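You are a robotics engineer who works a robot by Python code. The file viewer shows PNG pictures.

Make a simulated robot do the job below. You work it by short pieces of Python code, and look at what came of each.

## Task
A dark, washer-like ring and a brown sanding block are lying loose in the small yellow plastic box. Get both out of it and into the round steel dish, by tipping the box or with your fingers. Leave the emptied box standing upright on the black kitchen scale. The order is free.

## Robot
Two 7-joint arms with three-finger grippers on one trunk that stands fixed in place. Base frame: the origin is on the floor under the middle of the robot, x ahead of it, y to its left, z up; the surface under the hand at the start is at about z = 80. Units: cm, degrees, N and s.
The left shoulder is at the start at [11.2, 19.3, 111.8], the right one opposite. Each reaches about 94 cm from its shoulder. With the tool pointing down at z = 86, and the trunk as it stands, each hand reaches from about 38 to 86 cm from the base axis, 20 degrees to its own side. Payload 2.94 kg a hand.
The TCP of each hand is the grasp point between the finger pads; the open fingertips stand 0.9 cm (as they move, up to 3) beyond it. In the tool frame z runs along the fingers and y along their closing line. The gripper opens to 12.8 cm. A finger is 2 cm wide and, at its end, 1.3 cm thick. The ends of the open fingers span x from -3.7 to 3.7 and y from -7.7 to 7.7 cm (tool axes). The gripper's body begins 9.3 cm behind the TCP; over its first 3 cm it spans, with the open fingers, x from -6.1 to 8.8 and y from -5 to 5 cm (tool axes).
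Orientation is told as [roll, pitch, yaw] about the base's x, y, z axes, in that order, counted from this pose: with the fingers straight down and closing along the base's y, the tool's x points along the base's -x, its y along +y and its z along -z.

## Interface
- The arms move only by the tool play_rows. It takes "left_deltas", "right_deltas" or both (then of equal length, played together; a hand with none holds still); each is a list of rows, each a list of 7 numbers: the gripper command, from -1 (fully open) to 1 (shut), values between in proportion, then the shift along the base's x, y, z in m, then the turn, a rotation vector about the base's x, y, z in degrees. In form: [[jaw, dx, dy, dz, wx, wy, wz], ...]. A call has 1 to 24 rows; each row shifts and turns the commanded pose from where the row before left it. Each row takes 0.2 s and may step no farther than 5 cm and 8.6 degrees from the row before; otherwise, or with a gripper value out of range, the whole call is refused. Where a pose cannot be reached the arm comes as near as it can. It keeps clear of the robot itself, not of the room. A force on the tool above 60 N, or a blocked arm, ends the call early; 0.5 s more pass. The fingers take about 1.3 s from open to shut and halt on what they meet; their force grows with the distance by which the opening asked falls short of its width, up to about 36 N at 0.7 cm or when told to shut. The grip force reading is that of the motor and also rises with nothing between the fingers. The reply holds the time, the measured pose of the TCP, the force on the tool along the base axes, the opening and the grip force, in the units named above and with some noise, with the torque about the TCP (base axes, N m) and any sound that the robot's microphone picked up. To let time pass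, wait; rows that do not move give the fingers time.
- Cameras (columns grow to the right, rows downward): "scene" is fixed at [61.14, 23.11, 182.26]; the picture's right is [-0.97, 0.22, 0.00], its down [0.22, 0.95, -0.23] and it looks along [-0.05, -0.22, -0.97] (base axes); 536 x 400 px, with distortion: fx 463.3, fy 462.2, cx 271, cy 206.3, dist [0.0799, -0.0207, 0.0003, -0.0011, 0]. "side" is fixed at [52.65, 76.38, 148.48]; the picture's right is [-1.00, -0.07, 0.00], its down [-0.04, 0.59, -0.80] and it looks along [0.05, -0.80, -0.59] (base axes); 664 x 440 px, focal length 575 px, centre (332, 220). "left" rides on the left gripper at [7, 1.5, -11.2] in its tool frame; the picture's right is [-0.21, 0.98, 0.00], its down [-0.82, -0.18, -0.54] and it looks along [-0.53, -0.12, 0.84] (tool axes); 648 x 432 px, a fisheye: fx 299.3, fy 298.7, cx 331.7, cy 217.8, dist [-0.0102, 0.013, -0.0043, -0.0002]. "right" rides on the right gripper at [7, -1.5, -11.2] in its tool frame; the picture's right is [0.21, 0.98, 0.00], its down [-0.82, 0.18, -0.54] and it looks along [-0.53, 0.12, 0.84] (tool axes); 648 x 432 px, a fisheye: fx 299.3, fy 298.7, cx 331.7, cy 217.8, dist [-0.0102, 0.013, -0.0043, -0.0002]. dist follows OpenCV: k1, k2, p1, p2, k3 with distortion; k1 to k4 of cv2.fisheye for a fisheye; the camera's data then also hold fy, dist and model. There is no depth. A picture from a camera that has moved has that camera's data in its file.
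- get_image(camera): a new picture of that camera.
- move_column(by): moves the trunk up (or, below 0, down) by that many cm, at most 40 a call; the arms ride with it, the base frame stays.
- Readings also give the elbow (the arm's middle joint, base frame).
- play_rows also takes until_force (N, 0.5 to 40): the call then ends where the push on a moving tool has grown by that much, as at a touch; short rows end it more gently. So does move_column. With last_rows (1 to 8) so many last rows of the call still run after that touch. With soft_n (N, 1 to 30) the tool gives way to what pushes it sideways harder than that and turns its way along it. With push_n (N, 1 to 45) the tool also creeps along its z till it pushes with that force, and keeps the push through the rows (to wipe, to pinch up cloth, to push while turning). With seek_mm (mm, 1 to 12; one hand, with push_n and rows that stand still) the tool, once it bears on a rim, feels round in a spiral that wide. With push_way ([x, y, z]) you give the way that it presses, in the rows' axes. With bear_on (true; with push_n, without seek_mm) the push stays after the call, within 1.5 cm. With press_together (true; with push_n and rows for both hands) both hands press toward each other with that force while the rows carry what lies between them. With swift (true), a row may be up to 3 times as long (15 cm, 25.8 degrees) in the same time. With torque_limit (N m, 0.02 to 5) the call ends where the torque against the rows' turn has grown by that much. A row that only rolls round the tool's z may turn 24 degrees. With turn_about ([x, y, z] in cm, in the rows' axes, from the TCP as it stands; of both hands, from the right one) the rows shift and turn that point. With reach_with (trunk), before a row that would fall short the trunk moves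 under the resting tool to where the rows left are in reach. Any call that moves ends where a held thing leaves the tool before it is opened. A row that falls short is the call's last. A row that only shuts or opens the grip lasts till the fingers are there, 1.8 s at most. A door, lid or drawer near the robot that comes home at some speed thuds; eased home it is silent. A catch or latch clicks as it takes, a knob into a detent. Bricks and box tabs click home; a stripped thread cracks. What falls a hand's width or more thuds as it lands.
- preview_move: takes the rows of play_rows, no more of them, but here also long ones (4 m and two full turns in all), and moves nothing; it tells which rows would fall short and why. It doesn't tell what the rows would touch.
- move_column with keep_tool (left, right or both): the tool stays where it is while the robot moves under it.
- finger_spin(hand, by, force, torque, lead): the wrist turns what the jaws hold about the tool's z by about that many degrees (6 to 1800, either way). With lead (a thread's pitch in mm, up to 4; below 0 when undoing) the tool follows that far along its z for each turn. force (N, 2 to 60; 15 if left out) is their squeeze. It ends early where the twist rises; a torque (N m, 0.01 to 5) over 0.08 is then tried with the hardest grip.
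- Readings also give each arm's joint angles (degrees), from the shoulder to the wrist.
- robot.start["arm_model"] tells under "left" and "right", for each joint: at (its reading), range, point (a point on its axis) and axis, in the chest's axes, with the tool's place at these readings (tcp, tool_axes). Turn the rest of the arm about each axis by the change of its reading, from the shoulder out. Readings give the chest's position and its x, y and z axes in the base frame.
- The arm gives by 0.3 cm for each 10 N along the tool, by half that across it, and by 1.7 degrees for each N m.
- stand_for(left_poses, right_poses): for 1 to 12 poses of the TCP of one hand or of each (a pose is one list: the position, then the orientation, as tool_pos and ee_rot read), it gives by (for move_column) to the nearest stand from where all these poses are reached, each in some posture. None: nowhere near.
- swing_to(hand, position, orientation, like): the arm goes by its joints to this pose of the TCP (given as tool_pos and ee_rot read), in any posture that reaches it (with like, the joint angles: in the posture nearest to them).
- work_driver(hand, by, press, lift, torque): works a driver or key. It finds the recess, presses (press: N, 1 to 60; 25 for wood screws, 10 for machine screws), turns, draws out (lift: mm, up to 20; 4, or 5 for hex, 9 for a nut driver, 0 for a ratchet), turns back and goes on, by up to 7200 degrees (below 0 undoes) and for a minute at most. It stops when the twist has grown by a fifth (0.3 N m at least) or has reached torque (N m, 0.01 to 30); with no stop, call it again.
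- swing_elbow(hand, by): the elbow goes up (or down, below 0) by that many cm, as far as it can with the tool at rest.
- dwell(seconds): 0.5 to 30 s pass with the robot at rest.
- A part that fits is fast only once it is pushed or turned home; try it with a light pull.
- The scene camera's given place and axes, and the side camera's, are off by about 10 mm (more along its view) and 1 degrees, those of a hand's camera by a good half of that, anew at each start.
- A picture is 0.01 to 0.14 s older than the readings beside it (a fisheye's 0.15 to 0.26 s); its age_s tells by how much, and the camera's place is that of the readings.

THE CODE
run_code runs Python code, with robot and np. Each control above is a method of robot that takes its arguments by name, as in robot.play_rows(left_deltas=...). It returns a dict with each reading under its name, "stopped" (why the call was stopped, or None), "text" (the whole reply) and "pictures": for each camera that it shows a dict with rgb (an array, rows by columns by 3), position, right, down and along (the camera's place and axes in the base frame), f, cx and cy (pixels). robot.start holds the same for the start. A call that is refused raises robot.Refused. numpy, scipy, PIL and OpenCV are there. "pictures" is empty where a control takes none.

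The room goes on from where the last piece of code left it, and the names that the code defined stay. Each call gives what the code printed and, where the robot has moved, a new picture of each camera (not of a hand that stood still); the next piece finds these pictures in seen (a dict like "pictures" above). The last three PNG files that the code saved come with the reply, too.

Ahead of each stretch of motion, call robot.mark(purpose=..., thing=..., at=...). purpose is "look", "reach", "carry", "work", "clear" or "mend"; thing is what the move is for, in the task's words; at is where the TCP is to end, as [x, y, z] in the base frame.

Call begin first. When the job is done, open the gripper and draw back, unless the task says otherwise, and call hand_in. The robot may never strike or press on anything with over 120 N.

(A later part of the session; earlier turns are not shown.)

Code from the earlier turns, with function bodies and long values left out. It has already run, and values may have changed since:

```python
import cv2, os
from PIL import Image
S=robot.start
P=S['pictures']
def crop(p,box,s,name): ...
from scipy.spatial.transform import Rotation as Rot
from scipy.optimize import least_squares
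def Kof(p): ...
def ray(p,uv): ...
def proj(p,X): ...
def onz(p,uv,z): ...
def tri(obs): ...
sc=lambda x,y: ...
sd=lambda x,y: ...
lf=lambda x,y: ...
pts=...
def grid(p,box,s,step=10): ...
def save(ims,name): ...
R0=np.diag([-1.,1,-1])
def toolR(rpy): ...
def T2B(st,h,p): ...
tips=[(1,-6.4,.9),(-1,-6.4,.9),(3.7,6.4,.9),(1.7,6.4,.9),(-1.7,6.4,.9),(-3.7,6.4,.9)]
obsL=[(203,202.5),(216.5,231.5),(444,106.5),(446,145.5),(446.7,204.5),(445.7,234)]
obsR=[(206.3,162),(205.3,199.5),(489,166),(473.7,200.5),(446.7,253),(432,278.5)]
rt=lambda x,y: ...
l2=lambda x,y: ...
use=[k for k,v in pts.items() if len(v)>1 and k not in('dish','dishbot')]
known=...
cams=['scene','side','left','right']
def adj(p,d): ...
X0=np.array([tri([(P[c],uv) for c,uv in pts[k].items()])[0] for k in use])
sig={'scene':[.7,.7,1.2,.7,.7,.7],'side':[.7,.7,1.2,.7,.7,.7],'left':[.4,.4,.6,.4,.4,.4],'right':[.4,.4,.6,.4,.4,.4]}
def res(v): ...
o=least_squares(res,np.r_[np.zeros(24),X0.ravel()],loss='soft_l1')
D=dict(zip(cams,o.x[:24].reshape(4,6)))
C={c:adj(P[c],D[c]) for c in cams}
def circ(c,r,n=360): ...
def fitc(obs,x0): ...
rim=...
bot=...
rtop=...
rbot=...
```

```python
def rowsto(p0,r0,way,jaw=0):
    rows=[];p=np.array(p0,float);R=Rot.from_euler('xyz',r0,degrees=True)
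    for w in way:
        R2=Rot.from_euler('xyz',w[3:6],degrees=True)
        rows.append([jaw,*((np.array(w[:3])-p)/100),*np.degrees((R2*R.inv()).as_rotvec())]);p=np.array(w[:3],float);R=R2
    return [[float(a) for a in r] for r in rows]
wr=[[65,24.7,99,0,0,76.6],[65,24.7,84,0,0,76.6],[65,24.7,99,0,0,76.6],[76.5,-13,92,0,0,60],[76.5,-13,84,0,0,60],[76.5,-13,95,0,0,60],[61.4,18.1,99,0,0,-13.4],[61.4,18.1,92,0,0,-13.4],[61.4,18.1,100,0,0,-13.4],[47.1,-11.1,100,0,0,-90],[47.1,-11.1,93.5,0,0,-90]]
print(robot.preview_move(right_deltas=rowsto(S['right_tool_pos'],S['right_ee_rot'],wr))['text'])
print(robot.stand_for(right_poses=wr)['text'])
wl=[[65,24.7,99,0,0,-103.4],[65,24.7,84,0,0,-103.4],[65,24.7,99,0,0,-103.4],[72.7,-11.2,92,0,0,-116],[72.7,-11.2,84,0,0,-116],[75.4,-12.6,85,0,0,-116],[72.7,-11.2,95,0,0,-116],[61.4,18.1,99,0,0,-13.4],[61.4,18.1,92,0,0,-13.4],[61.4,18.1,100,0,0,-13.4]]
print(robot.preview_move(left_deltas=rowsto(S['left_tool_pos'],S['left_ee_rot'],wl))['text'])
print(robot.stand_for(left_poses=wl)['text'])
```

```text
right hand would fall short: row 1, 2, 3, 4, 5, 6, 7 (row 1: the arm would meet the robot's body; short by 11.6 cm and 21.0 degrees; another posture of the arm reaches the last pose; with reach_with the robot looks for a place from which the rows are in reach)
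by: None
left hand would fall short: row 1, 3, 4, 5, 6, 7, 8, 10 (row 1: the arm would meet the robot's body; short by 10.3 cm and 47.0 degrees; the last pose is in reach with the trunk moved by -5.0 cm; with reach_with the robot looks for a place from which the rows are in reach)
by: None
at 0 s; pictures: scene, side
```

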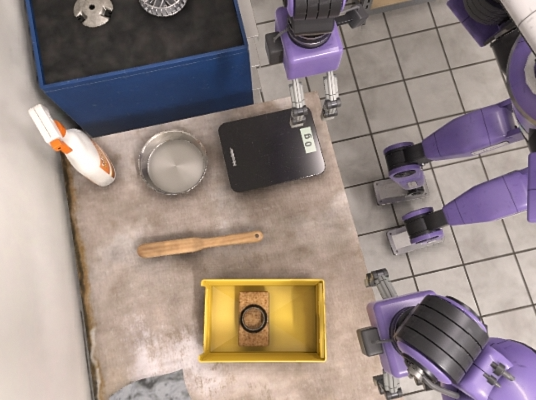

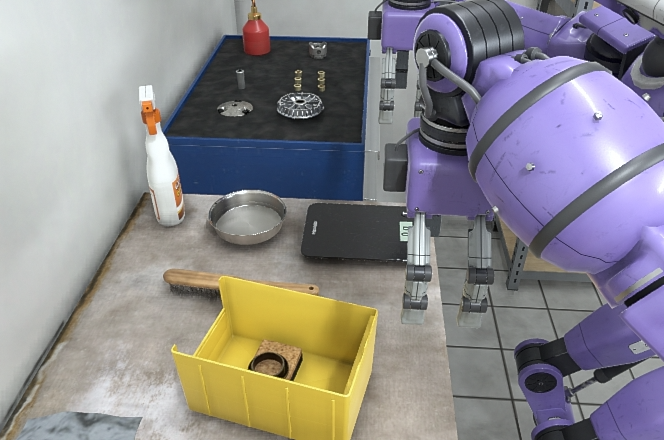

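```python
AM=S['arm_model']
def fk(h,q,st=S,full=False):
    m=AM[h];R=np.eye(3);t=np.zeros(3);js=[]
    for i in range(7):
        p=np.array(m['point'][i]);a=np.array(m['axis'][i]);a/=np.linalg.norm(a)
        js.append(R@p+t)
        Ri=Rot.from_rotvec(a*np.radians(q[i]-m['at'][i])).as_matrix()
        t=R@(p-Ri@p)+t;R=R@Ri
    Cx=np.array(st['chest axes']).T;cp=np.array(st['chest position'])
    pos=Cx@(R@np.array(m['tcp'])+t)+cp;Rt=Cx@R@np.array(m['tool_axes']).T
    if full: return pos,Rt,np.array([Cx@j+cp for j in js])
    return pos,Rt
print(fk('left',S['left_joint angles'],full=True));print(fk('right',S['right_joint angles'],full=True))
for h in('left','right'):
  for name,p in [('ring',[65,24.7,85]),('above ring',[65,24.7,98]),('dish near',[72.7,-11.2,84]),('dish',[74.7,-12.2,85]),('above dish',[74.7,-12.2,92]),('wall',[61.4,18.1,93]),('scale',[47.1,-11.1,95])]:
    print(h,name,[robot.stand_for(**{h+'_poses':[p+[0,0,y]]})['text'] for y in(76.6,-103.4)])
```

```text
(array([ 44.9 ,  30.28, 108.66]), array([[-1.,  0.,  0.],
       [ 0.,  1., -0.],
       [-0., -0., -1.]]), array([[  8.47,  12.57, 111.58],
       [ 11.2 ,  19.33, 111.87],
       [ 14.43,  29.68, 113.17],
       [ 24.45,  52.84, 117.87],
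       [ 32.36,  47.07, 123.3 ],
       [ 44.89,  30.31, 132.47],
       [ 44.89,  30.3 , 126.97]]))
(array([ 47.13, -12.59, 108.1 ]), array([[-1., -0.,  0.],
       [-0.,  1., -0.],
       [-0., -0., -1.]]), array([[  8.46, -12.55, 111.58],
       [ 11.68, -18.98, 112.84],
       [ 19.63, -26.43, 113.49],
       [ 39.96, -41.81, 116.64],
       [ 44.18, -33.05, 122.18],
       [ 47.11, -12.58, 131.89],
       [ 47.11, -12.58, 126.39]]))
left ring ['by: 0.0', 'by: 0.0']
left above ring ['by: 10.0', 'by: 0.0']
left dish near ['by: None', 'by: None']
left dish ['by: None', 'by: None']
left above dish ['by: None', 'by: None']
left wall ['by: 0.0', 'by: 0.0']
left scale ['by: 10.0', 'by: 20.0']
right ring ['by: None', 'by: None']
right above ring ['by: None', 'by: None']
right dish near ['by: -10.0', 'by: -10.0']
right dish ['by: -10.0', 'by: -10.0']
right above dish ['by: -10.0', 'by: 0.0']
right wall ['by: 0.0', 'by: 0.0']
right scale ['by: 0.0', 'by: 0.0']
at 0 s; pictures: scene, side
```

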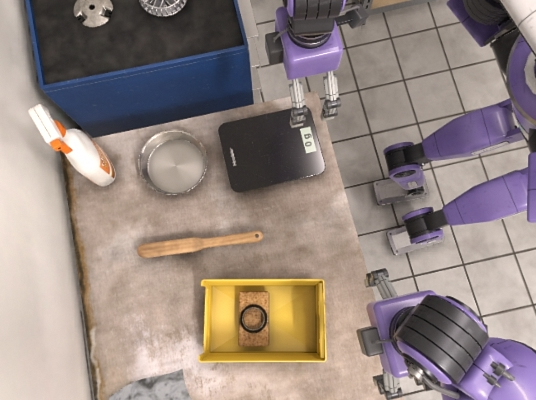

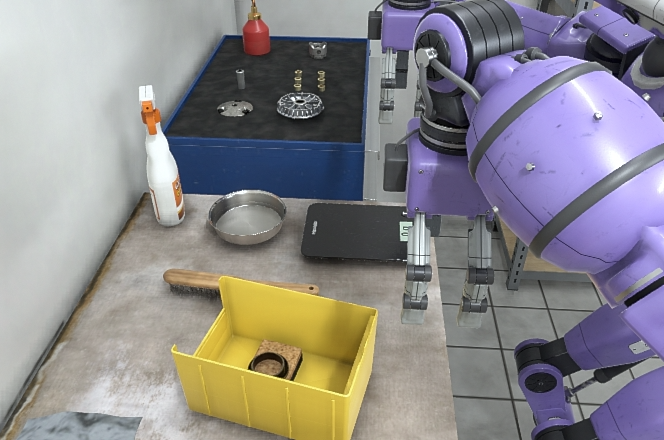

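```python
def raytool(p,st,h,uv):
    o,d=ray(p,uv);R=toolR(st[h+'_ee_rot']);return R.T@(o-np.array(st[h+'_tool_pos'])),R.T@d
def ontooly(p,st,h,uv,y):
    o,d=raytool(p,st,h,uv);return o+d*(y-o[1])/d[1]
for uv in [(489,166),(473.7,200.5),(519,196),(500,234),(446.7,253),(432,278.5),(464,291),(446.5,315)]: print(ontooly(C['right'],S,'right',uv,6.4))
for uv in [(206.3,162),(205.3,199.5),(178,190),(181,231)]: print(ontooly(C['right'],S,'right',uv,-6.4))
w1=[[58,11,103,0,0,-10],[61.4,18.1,98,0,0,-13.4],[61.4,18.1,89.5,0,0,-13.4],[61.4,18.1,97,0,0,-13.4],[54,3.5,97,0,0,-52],[47.1,-11.1,96,0,0,-90],[47.1,-11.1,91,0,0,-90],[47.1,-11.1,99,0,0,-90],[54.5,-13,99,0,0,0],[54.5,-13,85.5,0,0,0],[54.5,-13,100,0,0,0],[74.7,-14.6,99,0,0,0],[74.7,-14.6,83.7,0,0,0],[74.7,-11.5,85,0,0,0]]
r=robot.preview_move(right_deltas=rowsto(S['right_tool_pos'],S['right_ee_rot'],w1));print({k:v for k,v in r.items() if k!='pictures'})
def ik(h,pose,q0,st=S):
    Rt=toolR(pose[3:6]);rg=np.array(AM[h]['range'])
    def f(q):
        p,R=fk(h,q,st);return np.r_[(p-pose[:3]),np.degrees(Rot.from_matrix(R@Rt.T).as_rotvec())*.5,(q-q0)*.003]
    o=least_squares(f,np.clip(q0,rg[:,0]+.1,rg[:,1]-.1),bounds=(rg[:,0],rg[:,1]));return o.x,np.linalg.norm(o.fun[:6])
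q=np.array(S['right_joint angles'])
for w in w1:
    q,e=ik('right',np.array(w),q);print(w,q,round(e,2),fk('right',q,full=True)[2][3])
```

```text
[3.64 6.4  0.87]
[1.73 6.4  0.84]
[ 3.63  6.4  -2.  ]
[ 1.81  6.4  -2.08]
[-1.69  6.4   0.89]
[-3.71  6.4   0.95]
[-1.65  6.4  -2.03]
[-3.53  6.4  -1.97]
[ 0.98 -6.4   0.94]
[-0.95 -6.4   0.82]
[ 1.14 -6.4  -2.07]
[-0.74 -6.4  -2.1 ]
{'stopped': None, 'text': 'every row is in reach', 'every row is in reach': ''}
[58, 11, 103, 0, 0, -10] [123.18  32.49 -57.37  82.68 -89.58 108.7  -92.34] 0.0 [ 48.15 -19.41 116.01]
[61.4, 18.1, 98, 0, 0, -13.4] [124.36  20.55 -62.    64.7  -95.08 102.75 -96.03] 0.0 [ 47.54 -11.82 114.65]
[61.4, 18.1, 89.5, 0, 0, -13.4] [117.62  19.84 -65.54  66.58 -99.22  96.58 -95.71] 0.0 [ 47.54 -12.48 109.94]
[61.4, 18.1, 97, 0, 0, -13.4] [123.54  20.54 -62.43  65.13 -95.51 102.03 -95.9 ] 0.0 [ 47.58 -11.94 114.09]
[54, 3.5, 97, 0, 0, -52] [113.66  44.66 -57.71 102.94 -89.16 104.88 -44.91] 0.0 [ 47.   -28.34 112.13]
[47.1, -11.1, 96, 0, 0, -90] [104.51  70.49 -52.85 126.69 -82.05 100.21  -8.79] 0.0 [ 39.01 -43.22 113.42]
[47.1, -11.1, 91, 0, 0, -90] [ 99.56  69.79 -55.87 127.76 -88.59  96.4   -9.21] 0.0 [ 38.68 -43.54 110.98]
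[47.1, -11.1, 99, 0, 0, -90] [107.65  70.68 -51.32 125.48 -78.34 102.55  -8.6 ] 0.0 [ 39.2  -42.93 114.88]
[54.5, -13, 99, 0, 0, 0] [ 105.87   68.14  -50.2   111.85  -83.67  105.41 -111.01] 0.0 [ 40.01 -42.03 113.54]
[54.5, -13, 85.5, 0, 0, 0] [  93.78   66.34  -56.59  113.71  -96.73   93.84 -112.35] 0.0 [ 38.87 -42.85 107.42]
[54.5, -13, 100, 0, 0, 0] [ 107.05   68.23  -50.11  111.39  -82.7   106.11 -110.99] 0.0 [ 40.08 -41.92 114.09]
[74.7, -14.6, 99, 0, 0, 0] [ 117.53   50.24  -60.14   59.57  -95.3   103.4  -144.79] 0.0 [ 46.14 -30.94 115.29]
[74.7, -14.6, 83.7, 0, 0, 0] [ 105.4    48.06  -62.82   61.27  -99.55   90.46 -144.42] 0.0 [ 45.58 -31.64 107.75]
[74.7, -11.5, 85, 0, 0, 0] [ 107.43   45.33  -63.     60.58  -99.62   91.74 -142.07] 0.0 [ 46.3  -29.73 108.3 ]
at 0 s; pictures: scene, side
```

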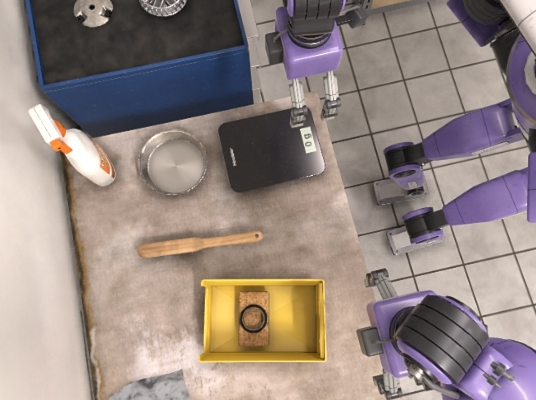

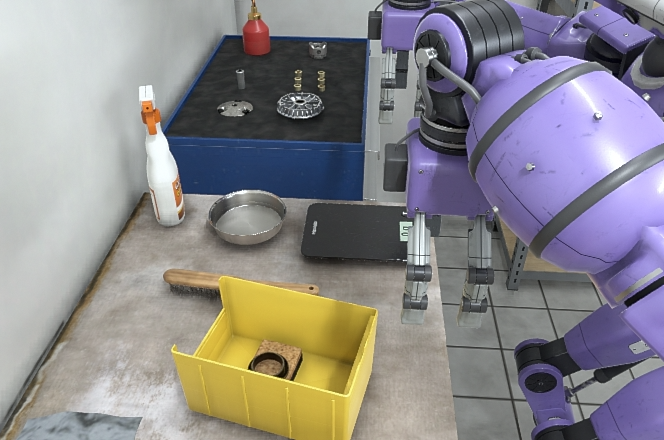

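```python
from math import comb
st=S
def J(w): return float(np.clip(1-2*w/12.8,-1,1))
def cur(): return np.r_[st['right_tool_pos'],st['right_ee_rot']]
def bez(ctrl,n=400):
    c=np.array(ctrl,float);k=len(c)-1;t=np.linspace(0,1,n)[:,None]
    return sum(comb(k,i)*t**i*(1-t)**(k-i)*c[i] for i in range(k+1))
def timed(path,v=4.0,w=7.5,ramp=3):
    d=np.diff(path,axis=0)
    c=np.r_[0,np.cumsum(np.maximum(np.linalg.norm(d[:,:3],axis=1)/v,np.linalg.norm(d[:,3:],axis=1)/w)+1e-9)]
    for n in range(2,80):
        i=np.arange(n);s=np.minimum(1,np.minimum((i+.7)/ramp,(n-i-.5)/ramp))
        if s.sum()>=c[-1]: break
    u=np.cumsum(s)/s.sum()*c[-1]
    return np.stack([np.interp(u,c,path[:,k]) for k in range(6)],1)
def mk(path,jaw,**k):
    way=timed(path,**k);rows=rowsto(path[0,:3],path[0,3:],way,0)
    for i,r in enumerate(rows): r[0]=float(jaw(i/len(rows)) if callable(jaw) else jaw)
    return rows
def play(rows,**k):
    global st
    st=robot.play_rows(right_deltas=rows,**k)
    print('\n'.join(l for l in st['text'].split('\n') if not l.startswith(('left','chest axes','trunk'))));print('stopped:',st['stopped'])
    return st
g=[61.5,18.1,97,0,0,-13.4]
rows=mk(bez([cur(),[59,6,105,0,0,-9],[61.5,18.1,102,0,0,-13.4],g]),J(5))
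pv=robot.preview_move(right_deltas=rows)['text'];print(len(rows),pv)
if 'every row' in pv:
    robot.mark(purpose='reach',thing='small yellow plastic box',at=[61.5,18.1,90])
    play(rows)
```

```text
13 every row is in reach
clock: 3.1
right_tool_pos: [61.63, 18.15, 97.01]
right_ee_rot: [0.1, -0.2, -13.3]
right_force: [-0.4, 0.6, 0.4]
right_moment: [-0.02, -0.01, -0.01]
right_width: 4.98
right_grasp_force: 0.0
right_joint angles: [118.1, 16.7, -50.8, 64.5, -107.1, 109.1, -98.0]
right_elbow: [47.41, -10.5, 110.48]
right joints allow a turn about the tool's z of: [270.0, -40.0]
chest position: [6.78, 0.01, 112.71]
stopped: None
at 3 s; pictures: scene, right, side
```

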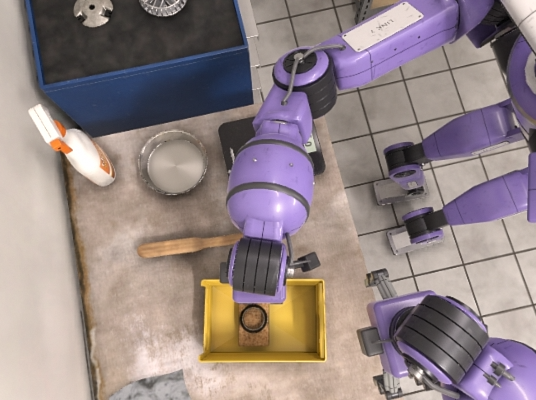

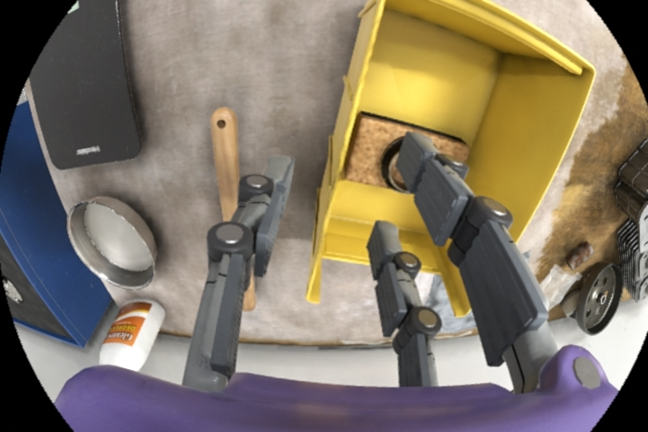

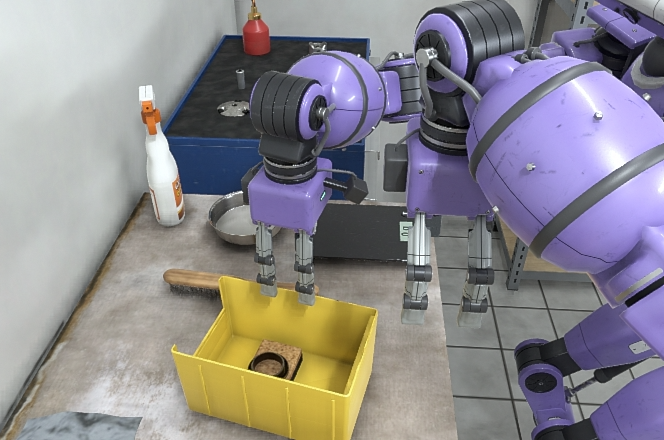

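```python
def cam(c,src=None): return adj((src or seen)[c],D[c])
V1={c:cam(c) for c in('right','side','scene')};S1=st
p=V1['right']
for uv in [(378,20),(355,100),(333,185),(318,260),(311,299)]: print(onz(p,uv,92.3))
for k,uv in [('hole',(221.5,124)),('box_far_right',(310,301)),('box_near_left',(593,68)),('logo',(88.5,150.5))]:
    print(k,tri([(C[c],u) for c,u in pts[k].items()]+[(p,uv)]))
save([grid(p,(260,145,310,200),9),grid(p,(360,120,440,250),7)],'a.png')
save([grid(p,(300,0,400,130),7),grid(p,(295,130,395,310),5)],'b.png')
save([grid(V1['side'],(250,270,330,315),10)],'c.png')
print(proj(V1['side'],[T2B(st,'right',(x,3.3,z)) for x in(-2.7,2.7) for z in(2,3)]))
```

```text
[53.08 20.2  92.3 ]
[57.37 19.04 92.3 ]
[62.39 17.78 92.3 ]
[68.19 16.62 92.3 ]
[72.32 15.85 92.3 ]
hole (array([60.46,  8.15, 83.62]), [np.float64(0.06), np.float64(0.09), np.float64(0.04), np.float64(0.07)])
box_far_right (array([72.67, 15.53, 92.23]), [np.float64(0.11), np.float64(0.08), np.float64(0.17), np.float64(0.22)])
box_near_left (array([53.47, 35.04, 92.27]), [np.float64(0.01), np.float64(0.02), np.float64(0.08), np.float64(0.08)])
logo (array([ 61.64, -11.05,  81.45]), [np.float64(0.02), np.float64(0.02), np.float64(0.04), np.float64(0.04)])
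[[267.3  289.27]
 [267.71 294.65]
 [305.22 297.9 ]
 [305.34 303.3 ]]
at 3 s; pictures: a.png, b.png, c.png
```

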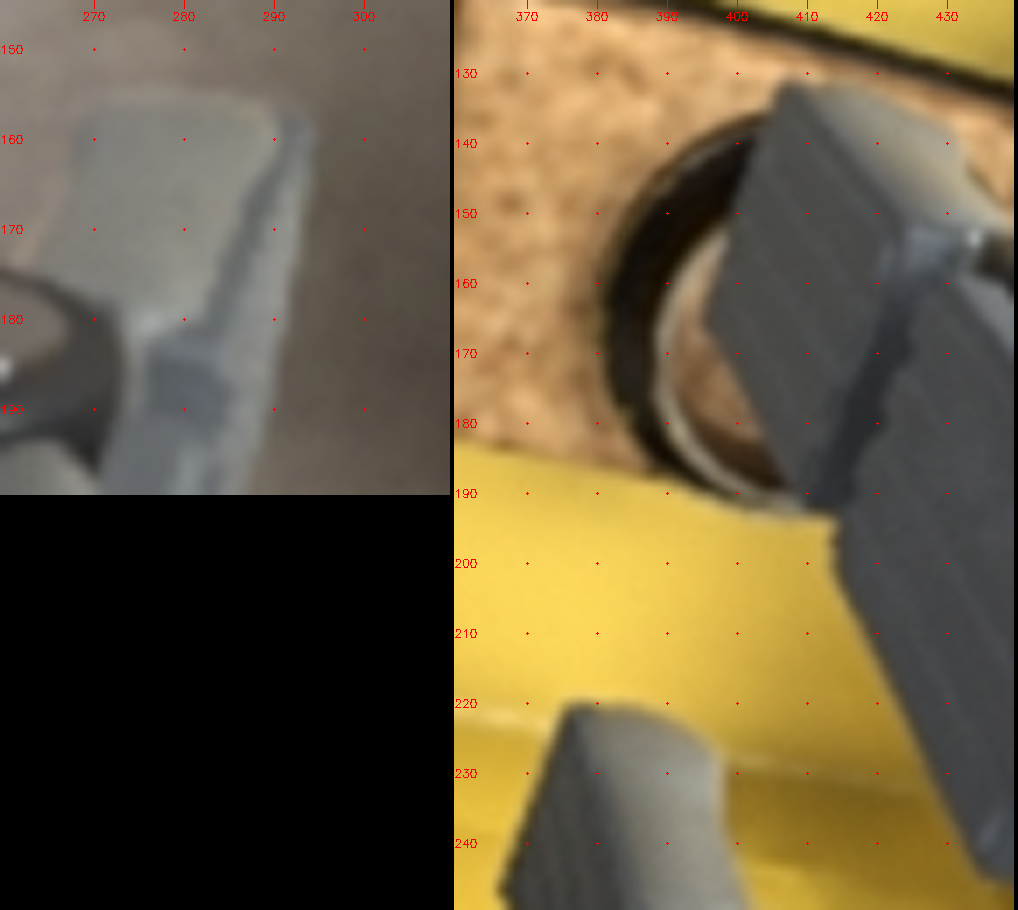

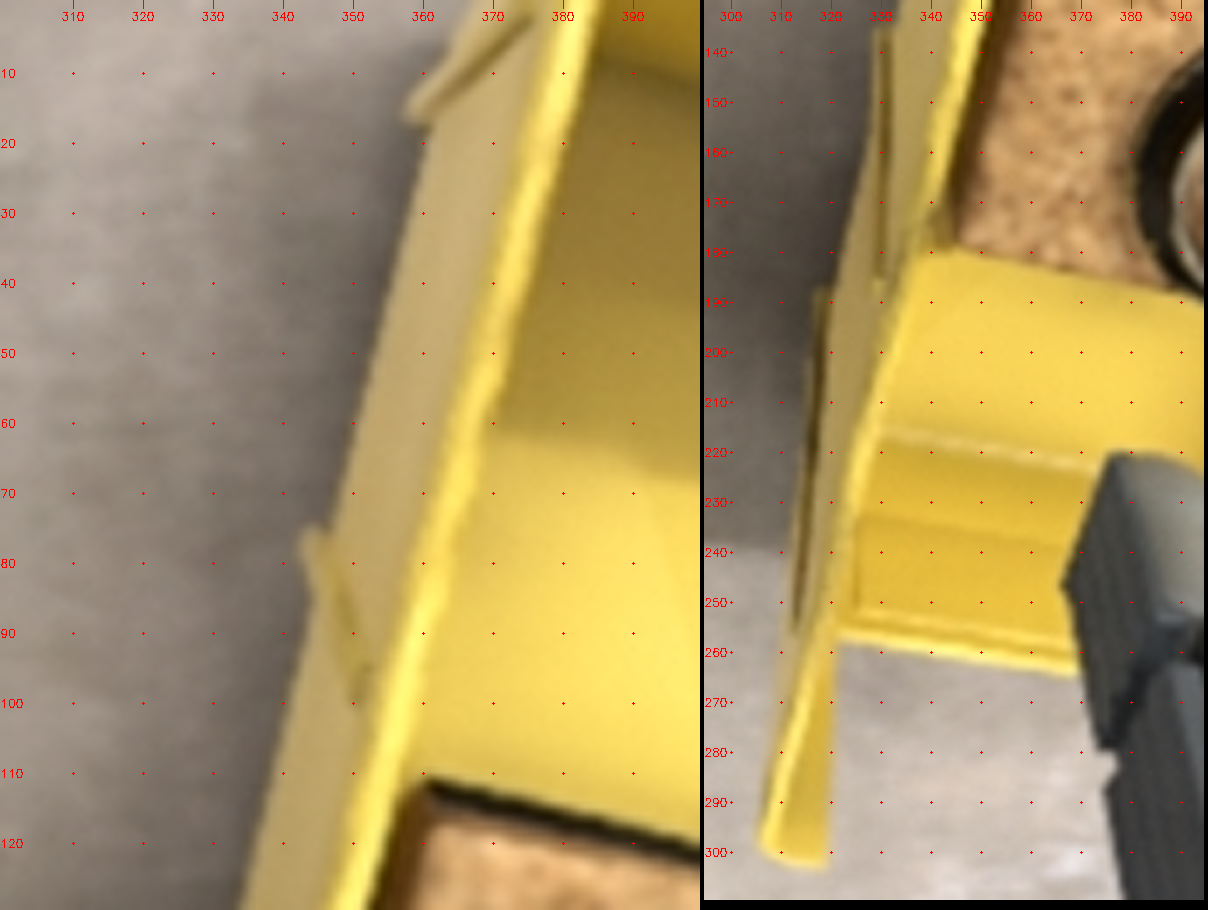

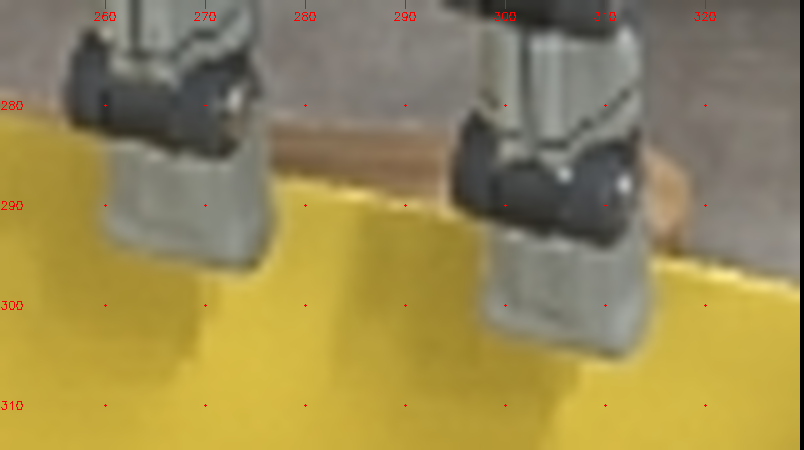

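```python
def ontoolx(p,st,h,uv,x):
    o,d=raytool(p,st,h,uv);return o+d*(x-o[0])/d[0]
for uv,x in [((406.3,131.5),3.7),((395.3,165),1.7),((375.5,220),-1.7),((366,246.5),-3.7)]: print(ontoolx(p,st,'right',uv,x),ontooly(p,st,'right',uv,2.5))
rows=mk(bez([cur(),[61.35,18.12,90.3,0,0,-13.2]]),lambda t:J(5-3*min(1,t*1.5)),v=2.5,ramp=2)
rows+=[[1,0,0,0,0,0,0]]*3
robot.mark(purpose='reach',thing='small yellow plastic box',at=[61.35,18.12,90.3])
play(rows);S2=st
```

```text
[3.7  2.54 3.1 ] [3.73 2.5  2.96]
[1.7  2.64 3.43] [1.86 2.5  3.  ]
[-1.7   2.48  3.14] [-1.74  2.5   3.21]
[-3.7   2.48  3.17] [-3.75  2.5   3.24]
clock: 5.3
right_tool_pos: [61.51, 18.09, 90.17]
right_ee_rot: [0.2, 0.1, -13.3]
right_force: [-0.5, 0.5, 0.6]
right_mean force: [-0.62, -0.13, 0.04]
right_moment: [0.21, -0.05, -0.03]
right_width: 0.32
right_grasp_force: 33.5
right_joint angles: [116.4, 19.2, -62.1, 66.6, -101.6, 99.0, -96.2]
right_elbow: [47.33, -12.02, 109.35]
right joints allow a turn about the tool's z of: [270.0, -70.0]
chest position: [6.8, -0.01, 112.63]
stopped: None
at 5 s; pictures: scene, right, side
```

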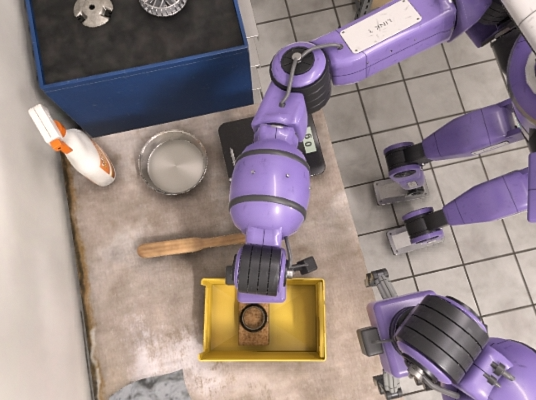

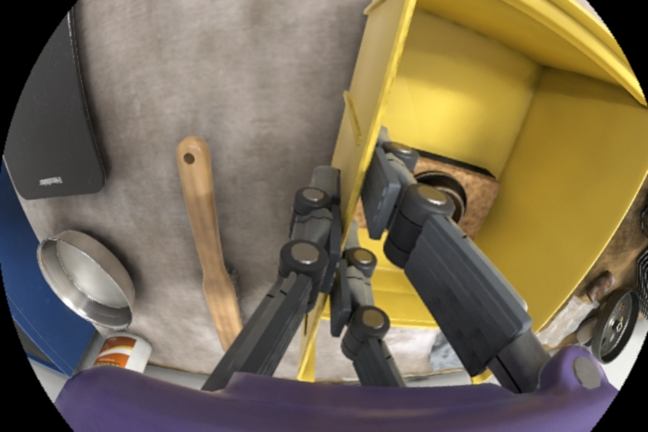

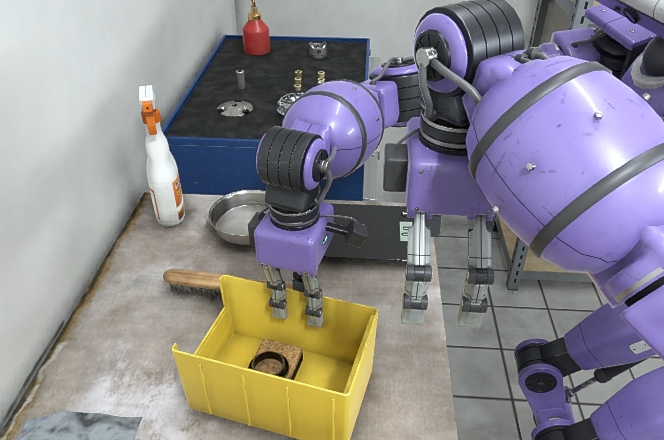

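```python
robot.mark(purpose='carry',thing='small yellow plastic box',at=[47.0,-11.1,91.8])
c=cur()
rows=mk(bez([c,c+[0,0,5,0,0,0],c+[-.5,-1,8,0,0,0]]),1,v=2.5,ramp=2)
play(rows);S3=st
V3={c:cam(c) for c in('right','side','scene')}
save([grid(V3['side'],(160,220,400,420),4,20),grid(V3['scene'],(185,265,345,385),4,20)],'a.png')
```

```text
clock: 6.8
right_tool_pos: [60.93, 17.02, 98.17]
right_ee_rot: [-0.5, 0.2, -13.4]
right_force: [0.4, -0.6, -3.5]
right_moment: [-0.3, 0.07, 0.01]
right_width: 0.26
right_grasp_force: 33.5
right_joint angles: [118.3, 18.2, -50.1, 67.2, -105.7, 111.4, -96.4]
right_elbow: [47.35, -11.65, 111.05]
right joints allow a turn about the tool's z of: [270.0, -40.0]
chest position: [6.75, 0.09, 112.59]
stopped: None
at 7 s; pictures: scene, right, side, a.png
```

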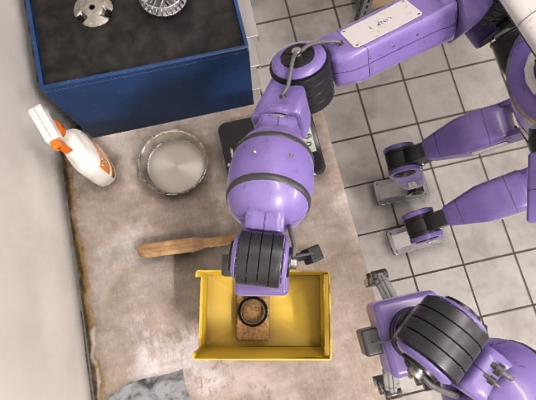

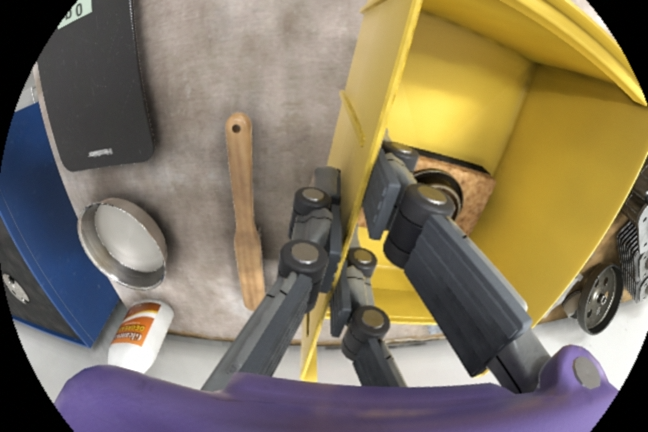

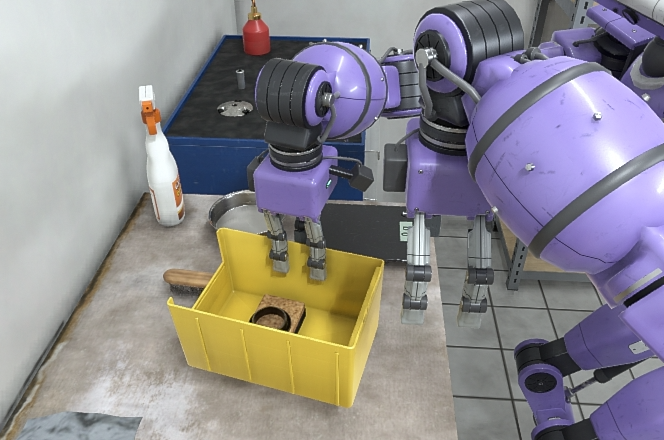

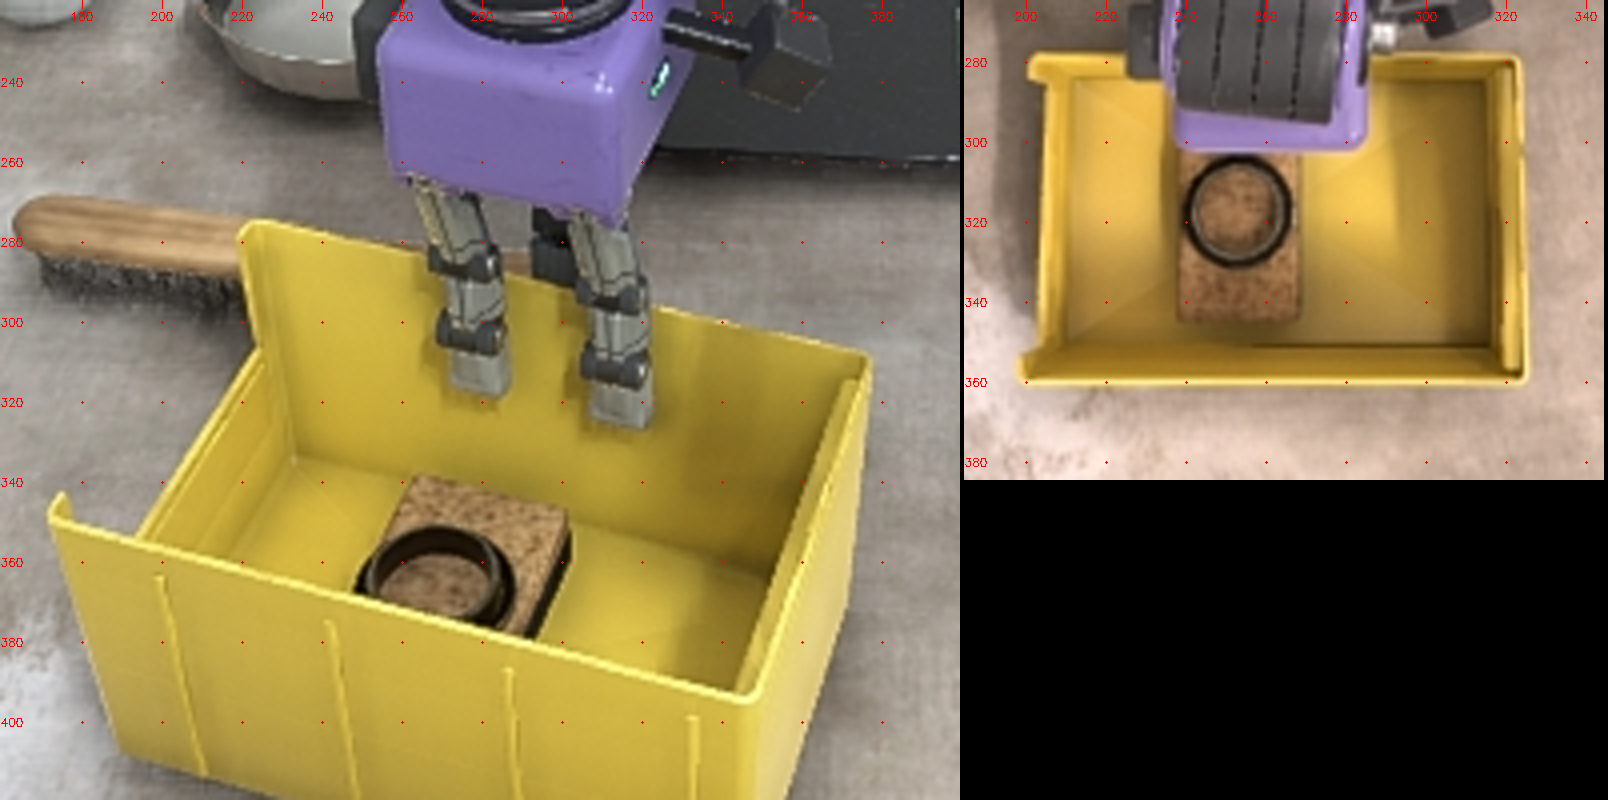

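```python
V3={c:cam(c) for c in('right','side','scene')}
for k,a,b in [('nr',(329,272),(382.5,260)),('nl',(330.5,359),(352.5,348)),('fr',(197,272),(221,229.5)),('fl',(194.5,357),(167,306))]:
    print(k,tri([(V3['scene'],a),(V3['side'],b)]))
save([grid(V3['side'],(160,220,400,420),4,20),grid(V3['scene'],(185,265,345,385),4,20)],'a.png')
g=[47.3,-11.1,93.3,1.5,0,-90]
rows=mk(bez([cur(),[52,-1,98.5,.7,0,-65],[47.3,-11.1,97.5,1.5,0,-90],g]),1,v=3.5,w=7,ramp=4)
print(len(rows),robot.preview_move(right_deltas=rows)['text'])
```

```text
nr (array([ 49.84,  19.98, 100.54]), [np.float64(0.04), np.float64(0.04)])
nl (array([53.19, 34.  , 99.56]), [np.float64(0.0), np.float64(0.0)])
fr (array([ 72.16,  14.63, 100.07]), [np.float64(0.03), np.float64(0.03)])
fl (array([75.63, 28.47, 98.86]), [np.float64(0.15), np.float64(0.15)])
16 every row is in reach
at 7 s; pictures: scene, side, a.png
```

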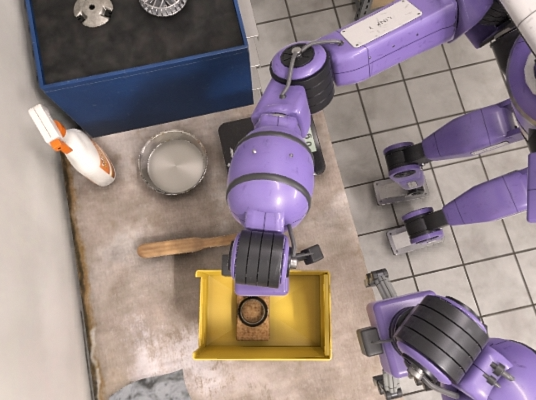

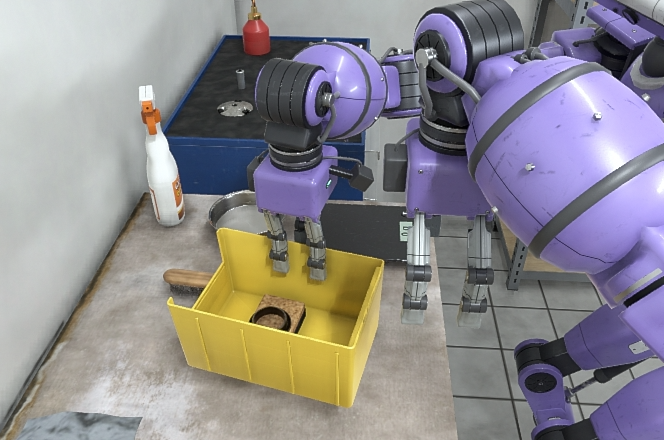

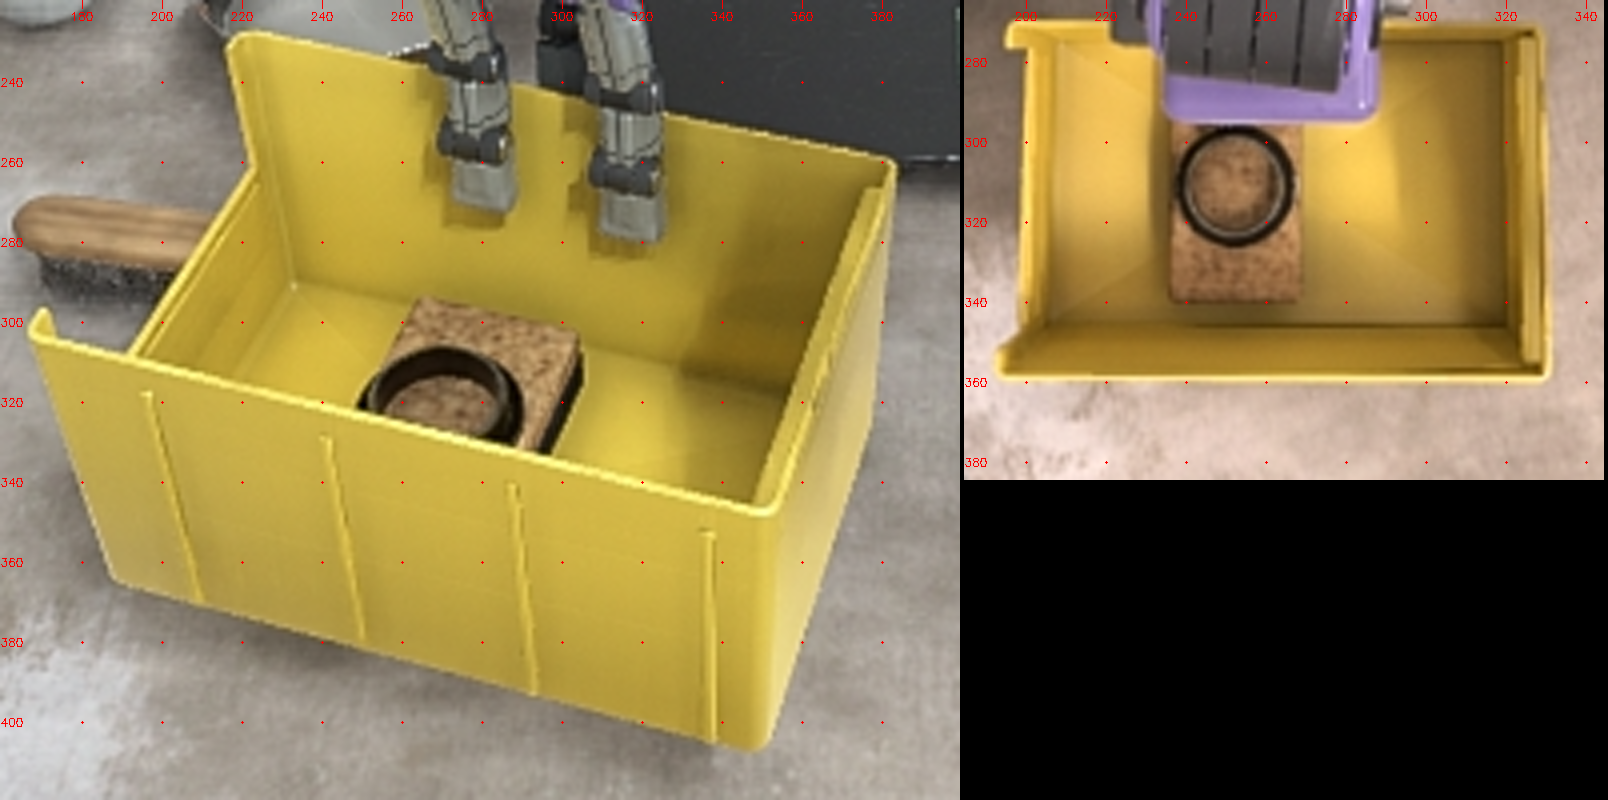

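```python
robot.mark(purpose='carry',thing='small yellow plastic box',at=[47.3,-11.1,91.7])
play(rows);S4=st
```

```text
clock: 10.4
right_tool_pos: [47.05, -11.02, 93.23]
right_ee_rot: [1.5, 0.1, -90.2]
right_force: [0.2, 0.7, -3.3]
right_moment: [-0.01, 0.3, 0.0]
right_width: 0.26
right_grasp_force: 33.2
right_joint angles: [108.2, 72.9, -62.5, 128.7, -85.1, 92.6, -8.4]
right_elbow: [38.34, -43.69, 114.92]
right joints allow a turn about the tool's z of: [180.0, -160.0]
chest position: [6.74, 0.02, 112.64]
stopped: None
at 10 s; pictures: scene, right, side
```

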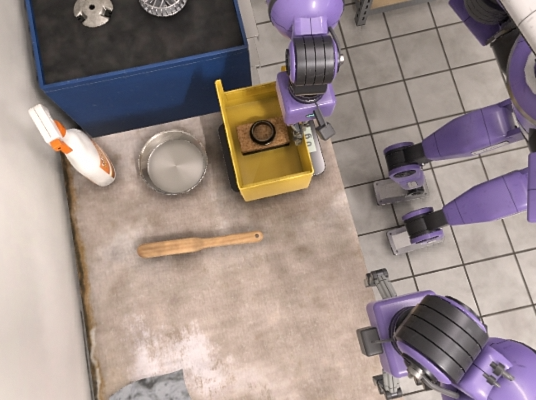

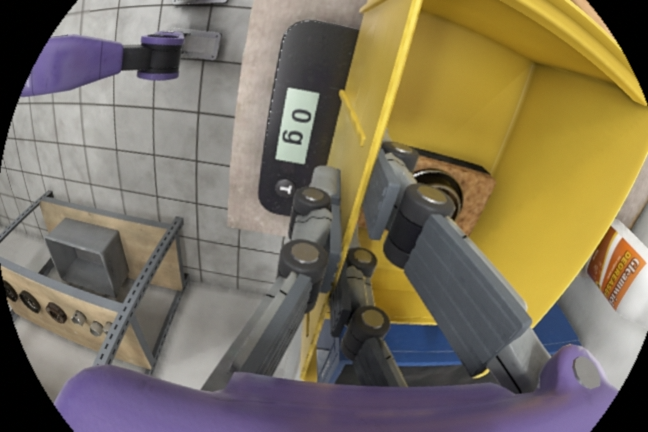

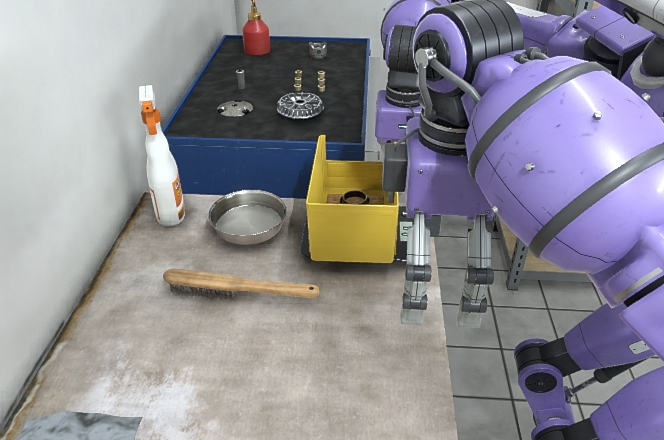

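```python
play([[1,0,0,-.004,0,0,0]]*2+[[1,0,0,-.002,0,0,0]]*7,until_force=4.5)
```

```text
clock: 12.4
right_tool_pos: [47.18, -10.93, 91.95]
right_ee_rot: [2.5, 0.4, -90.2]
right_force: [0.5, -0.6, -2.0]
right_moment: [-0.01, 0.03, 0.0]
right_width: 0.26
right_grasp_force: 33.8
right_joint angles: [107.4, 73.1, -64.0, 129.5, -87.6, 90.9, -8.0]
right_elbow: [38.44, -44.04, 114.61]
right joints allow a turn about the tool's z of: [180.0, -160.0]
chest position: [6.74, 0.03, 112.59]
stopped in row 7 (right hand): the force on the tool changed by as much as was asked; the commanded pose now lies on the row's line, as far along as the tool got
stopped: stopped in row 7 (right hand): the force on the tool changed by as much as was asked; the commanded pose now lies on the row's line, as far along as the tool got
at 12 s; pictures: scene, right, side
```

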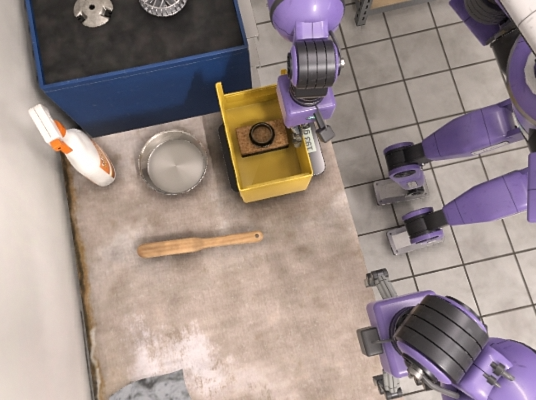

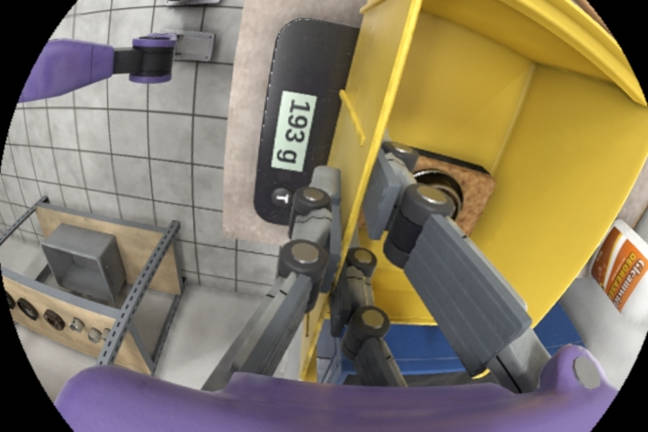

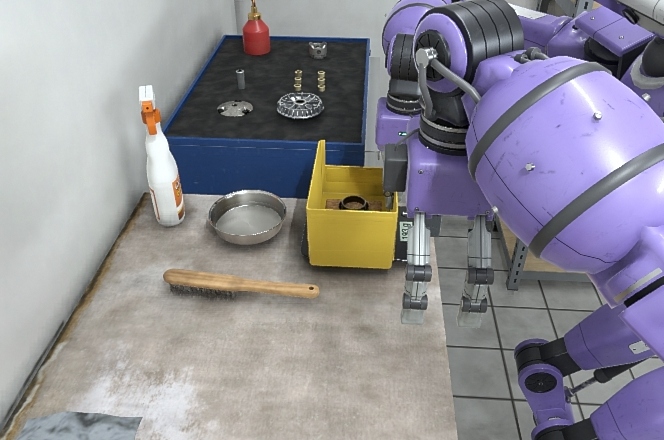

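```python
V={c:cam(c) for c in('right','side','scene')}
rg,e=tri([(V['scene'],(262.3,133)),(V['side'],(353.5,201))]);print(rg,e)
robot.mark(purpose='carry',thing='small yellow plastic box',at=[47.2,-10.95,91.75])
play([[1,0,0,-.002,0,0,0]])
robot.mark(purpose='clear',thing='small yellow plastic box',at=[47.2,-10.95,97.8])
play([[J(3.5),0,0,0,0,0,0]])
c=cur()
a=np.r_[c[:2],96.5,1,0,-90]
path=np.vstack([bez([c,a],100),bez([a,a+[0,0,3.5,-1,0,0],[50,-12,100,0,0,-50],[rg[0],rg[1],98.3,0,0,0]])[1:]])
rows=mk(path,lambda t:J(3.5+4*np.clip((t-.15)*2,0,1)),v=3,w=8,ramp=2)
pv=robot.preview_move(right_deltas=rows)['text'];print(len(rows),pv)
if 'every row' in pv:
    robot.mark(purpose='reach',thing='dark washer-like ring',at=[float(rg[0]),float(rg[1]),87.9])
    play(rows);S5=st
```

```text
[ 54.29 -13.07  86.59] [np.float64(0.06), np.float64(0.06)]
clock: 12.7
right_tool_pos: [47.18, -10.9, 91.95]
right_ee_rot: [2.4, 0.2, -90.2]
right_force: [0.3, -0.2, -0.8]
right_moment: [0.29, -0.01, 0.01]
right_width: 0.26
right_grasp_force: 33.4
right_joint angles: [107.4, 73.0, -64.0, 129.5, -87.6, 91.0, -8.0]
right_elbow: [38.32, -43.83, 114.25]
right joints allow a turn about the tool's z of: [180.0, -160.0]
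chest position: [6.72, 0.02, 112.6]
stopped: None
clock: 13.4
right_tool_pos: [47.31, -11.19, 91.77]
right_ee_rot: [1.8, -0.1, -90.2]
right_force: [-0.3, 0.1, -0.7]
right_mean force: [0.15, 0.25, 0.92]
right_moment: [-0.02, 0.01, 0.01]
right_width: 3.45
right_grasp_force: 0.0
right_joint angles: [107.3, 72.8, -64.2, 129.1, -87.4, 91.2, -8.2]
right_elbow: [38.74, -43.86, 114.63]
right joints allow a turn about the tool's z of: [180.0, -160.0]
chest position: [6.72, 0.04, 112.59]
stopped: None
15 every row is in reach
clock: 16.8
right_tool_pos: [54.31, -12.89, 98.23]
right_ee_rot: [0.2, 0.1, 0.3]
right_force: [-0.7, -0.5, -0.6]
right_moment: [-0.02, -0.01, 0.0]
right_width: 7.5
right_grasp_force: 0.0
right_joint angles: [108.0, 69.9, -54.9, 112.8, -82.6, 101.7, -111.3]
right_elbow: [39.52, -42.29, 114.66]
right joints allow a turn about the tool's z of: [280.0, -60.0]
chest position: [6.8, -0.06, 112.81]
stopped: None
at 17 s; pictures: scene, right, side
```

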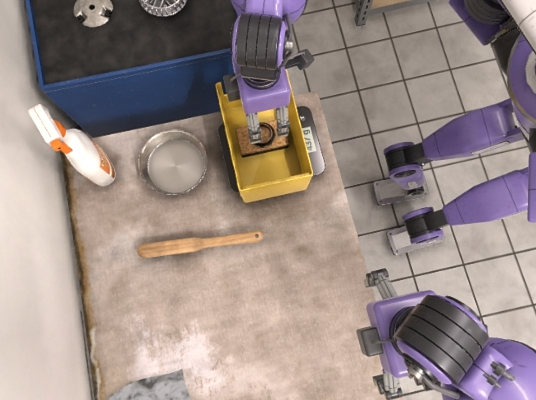

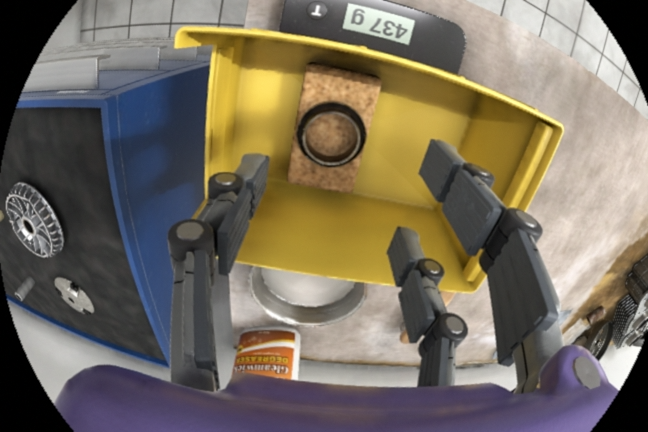

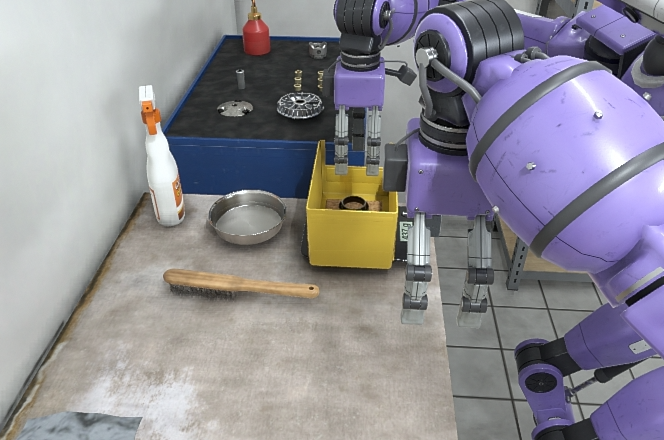

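```python
V5={c:cam(c) for c in('right','side','scene')}
save([grid(V5['right'],(275,50,395,205),7)],'a.png')
save([grid(V5['side'],(320,185,390,215),10),grid(V['scene'],(230,110,295,162),10)],'b.png')
save([grid(V5['scene'],(230,110,295,162),10),grid(V5['right'],(380,130,450,265),6)],'c.png')
```

```text
at 17 s; pictures: a.png, b.png, c.png
```

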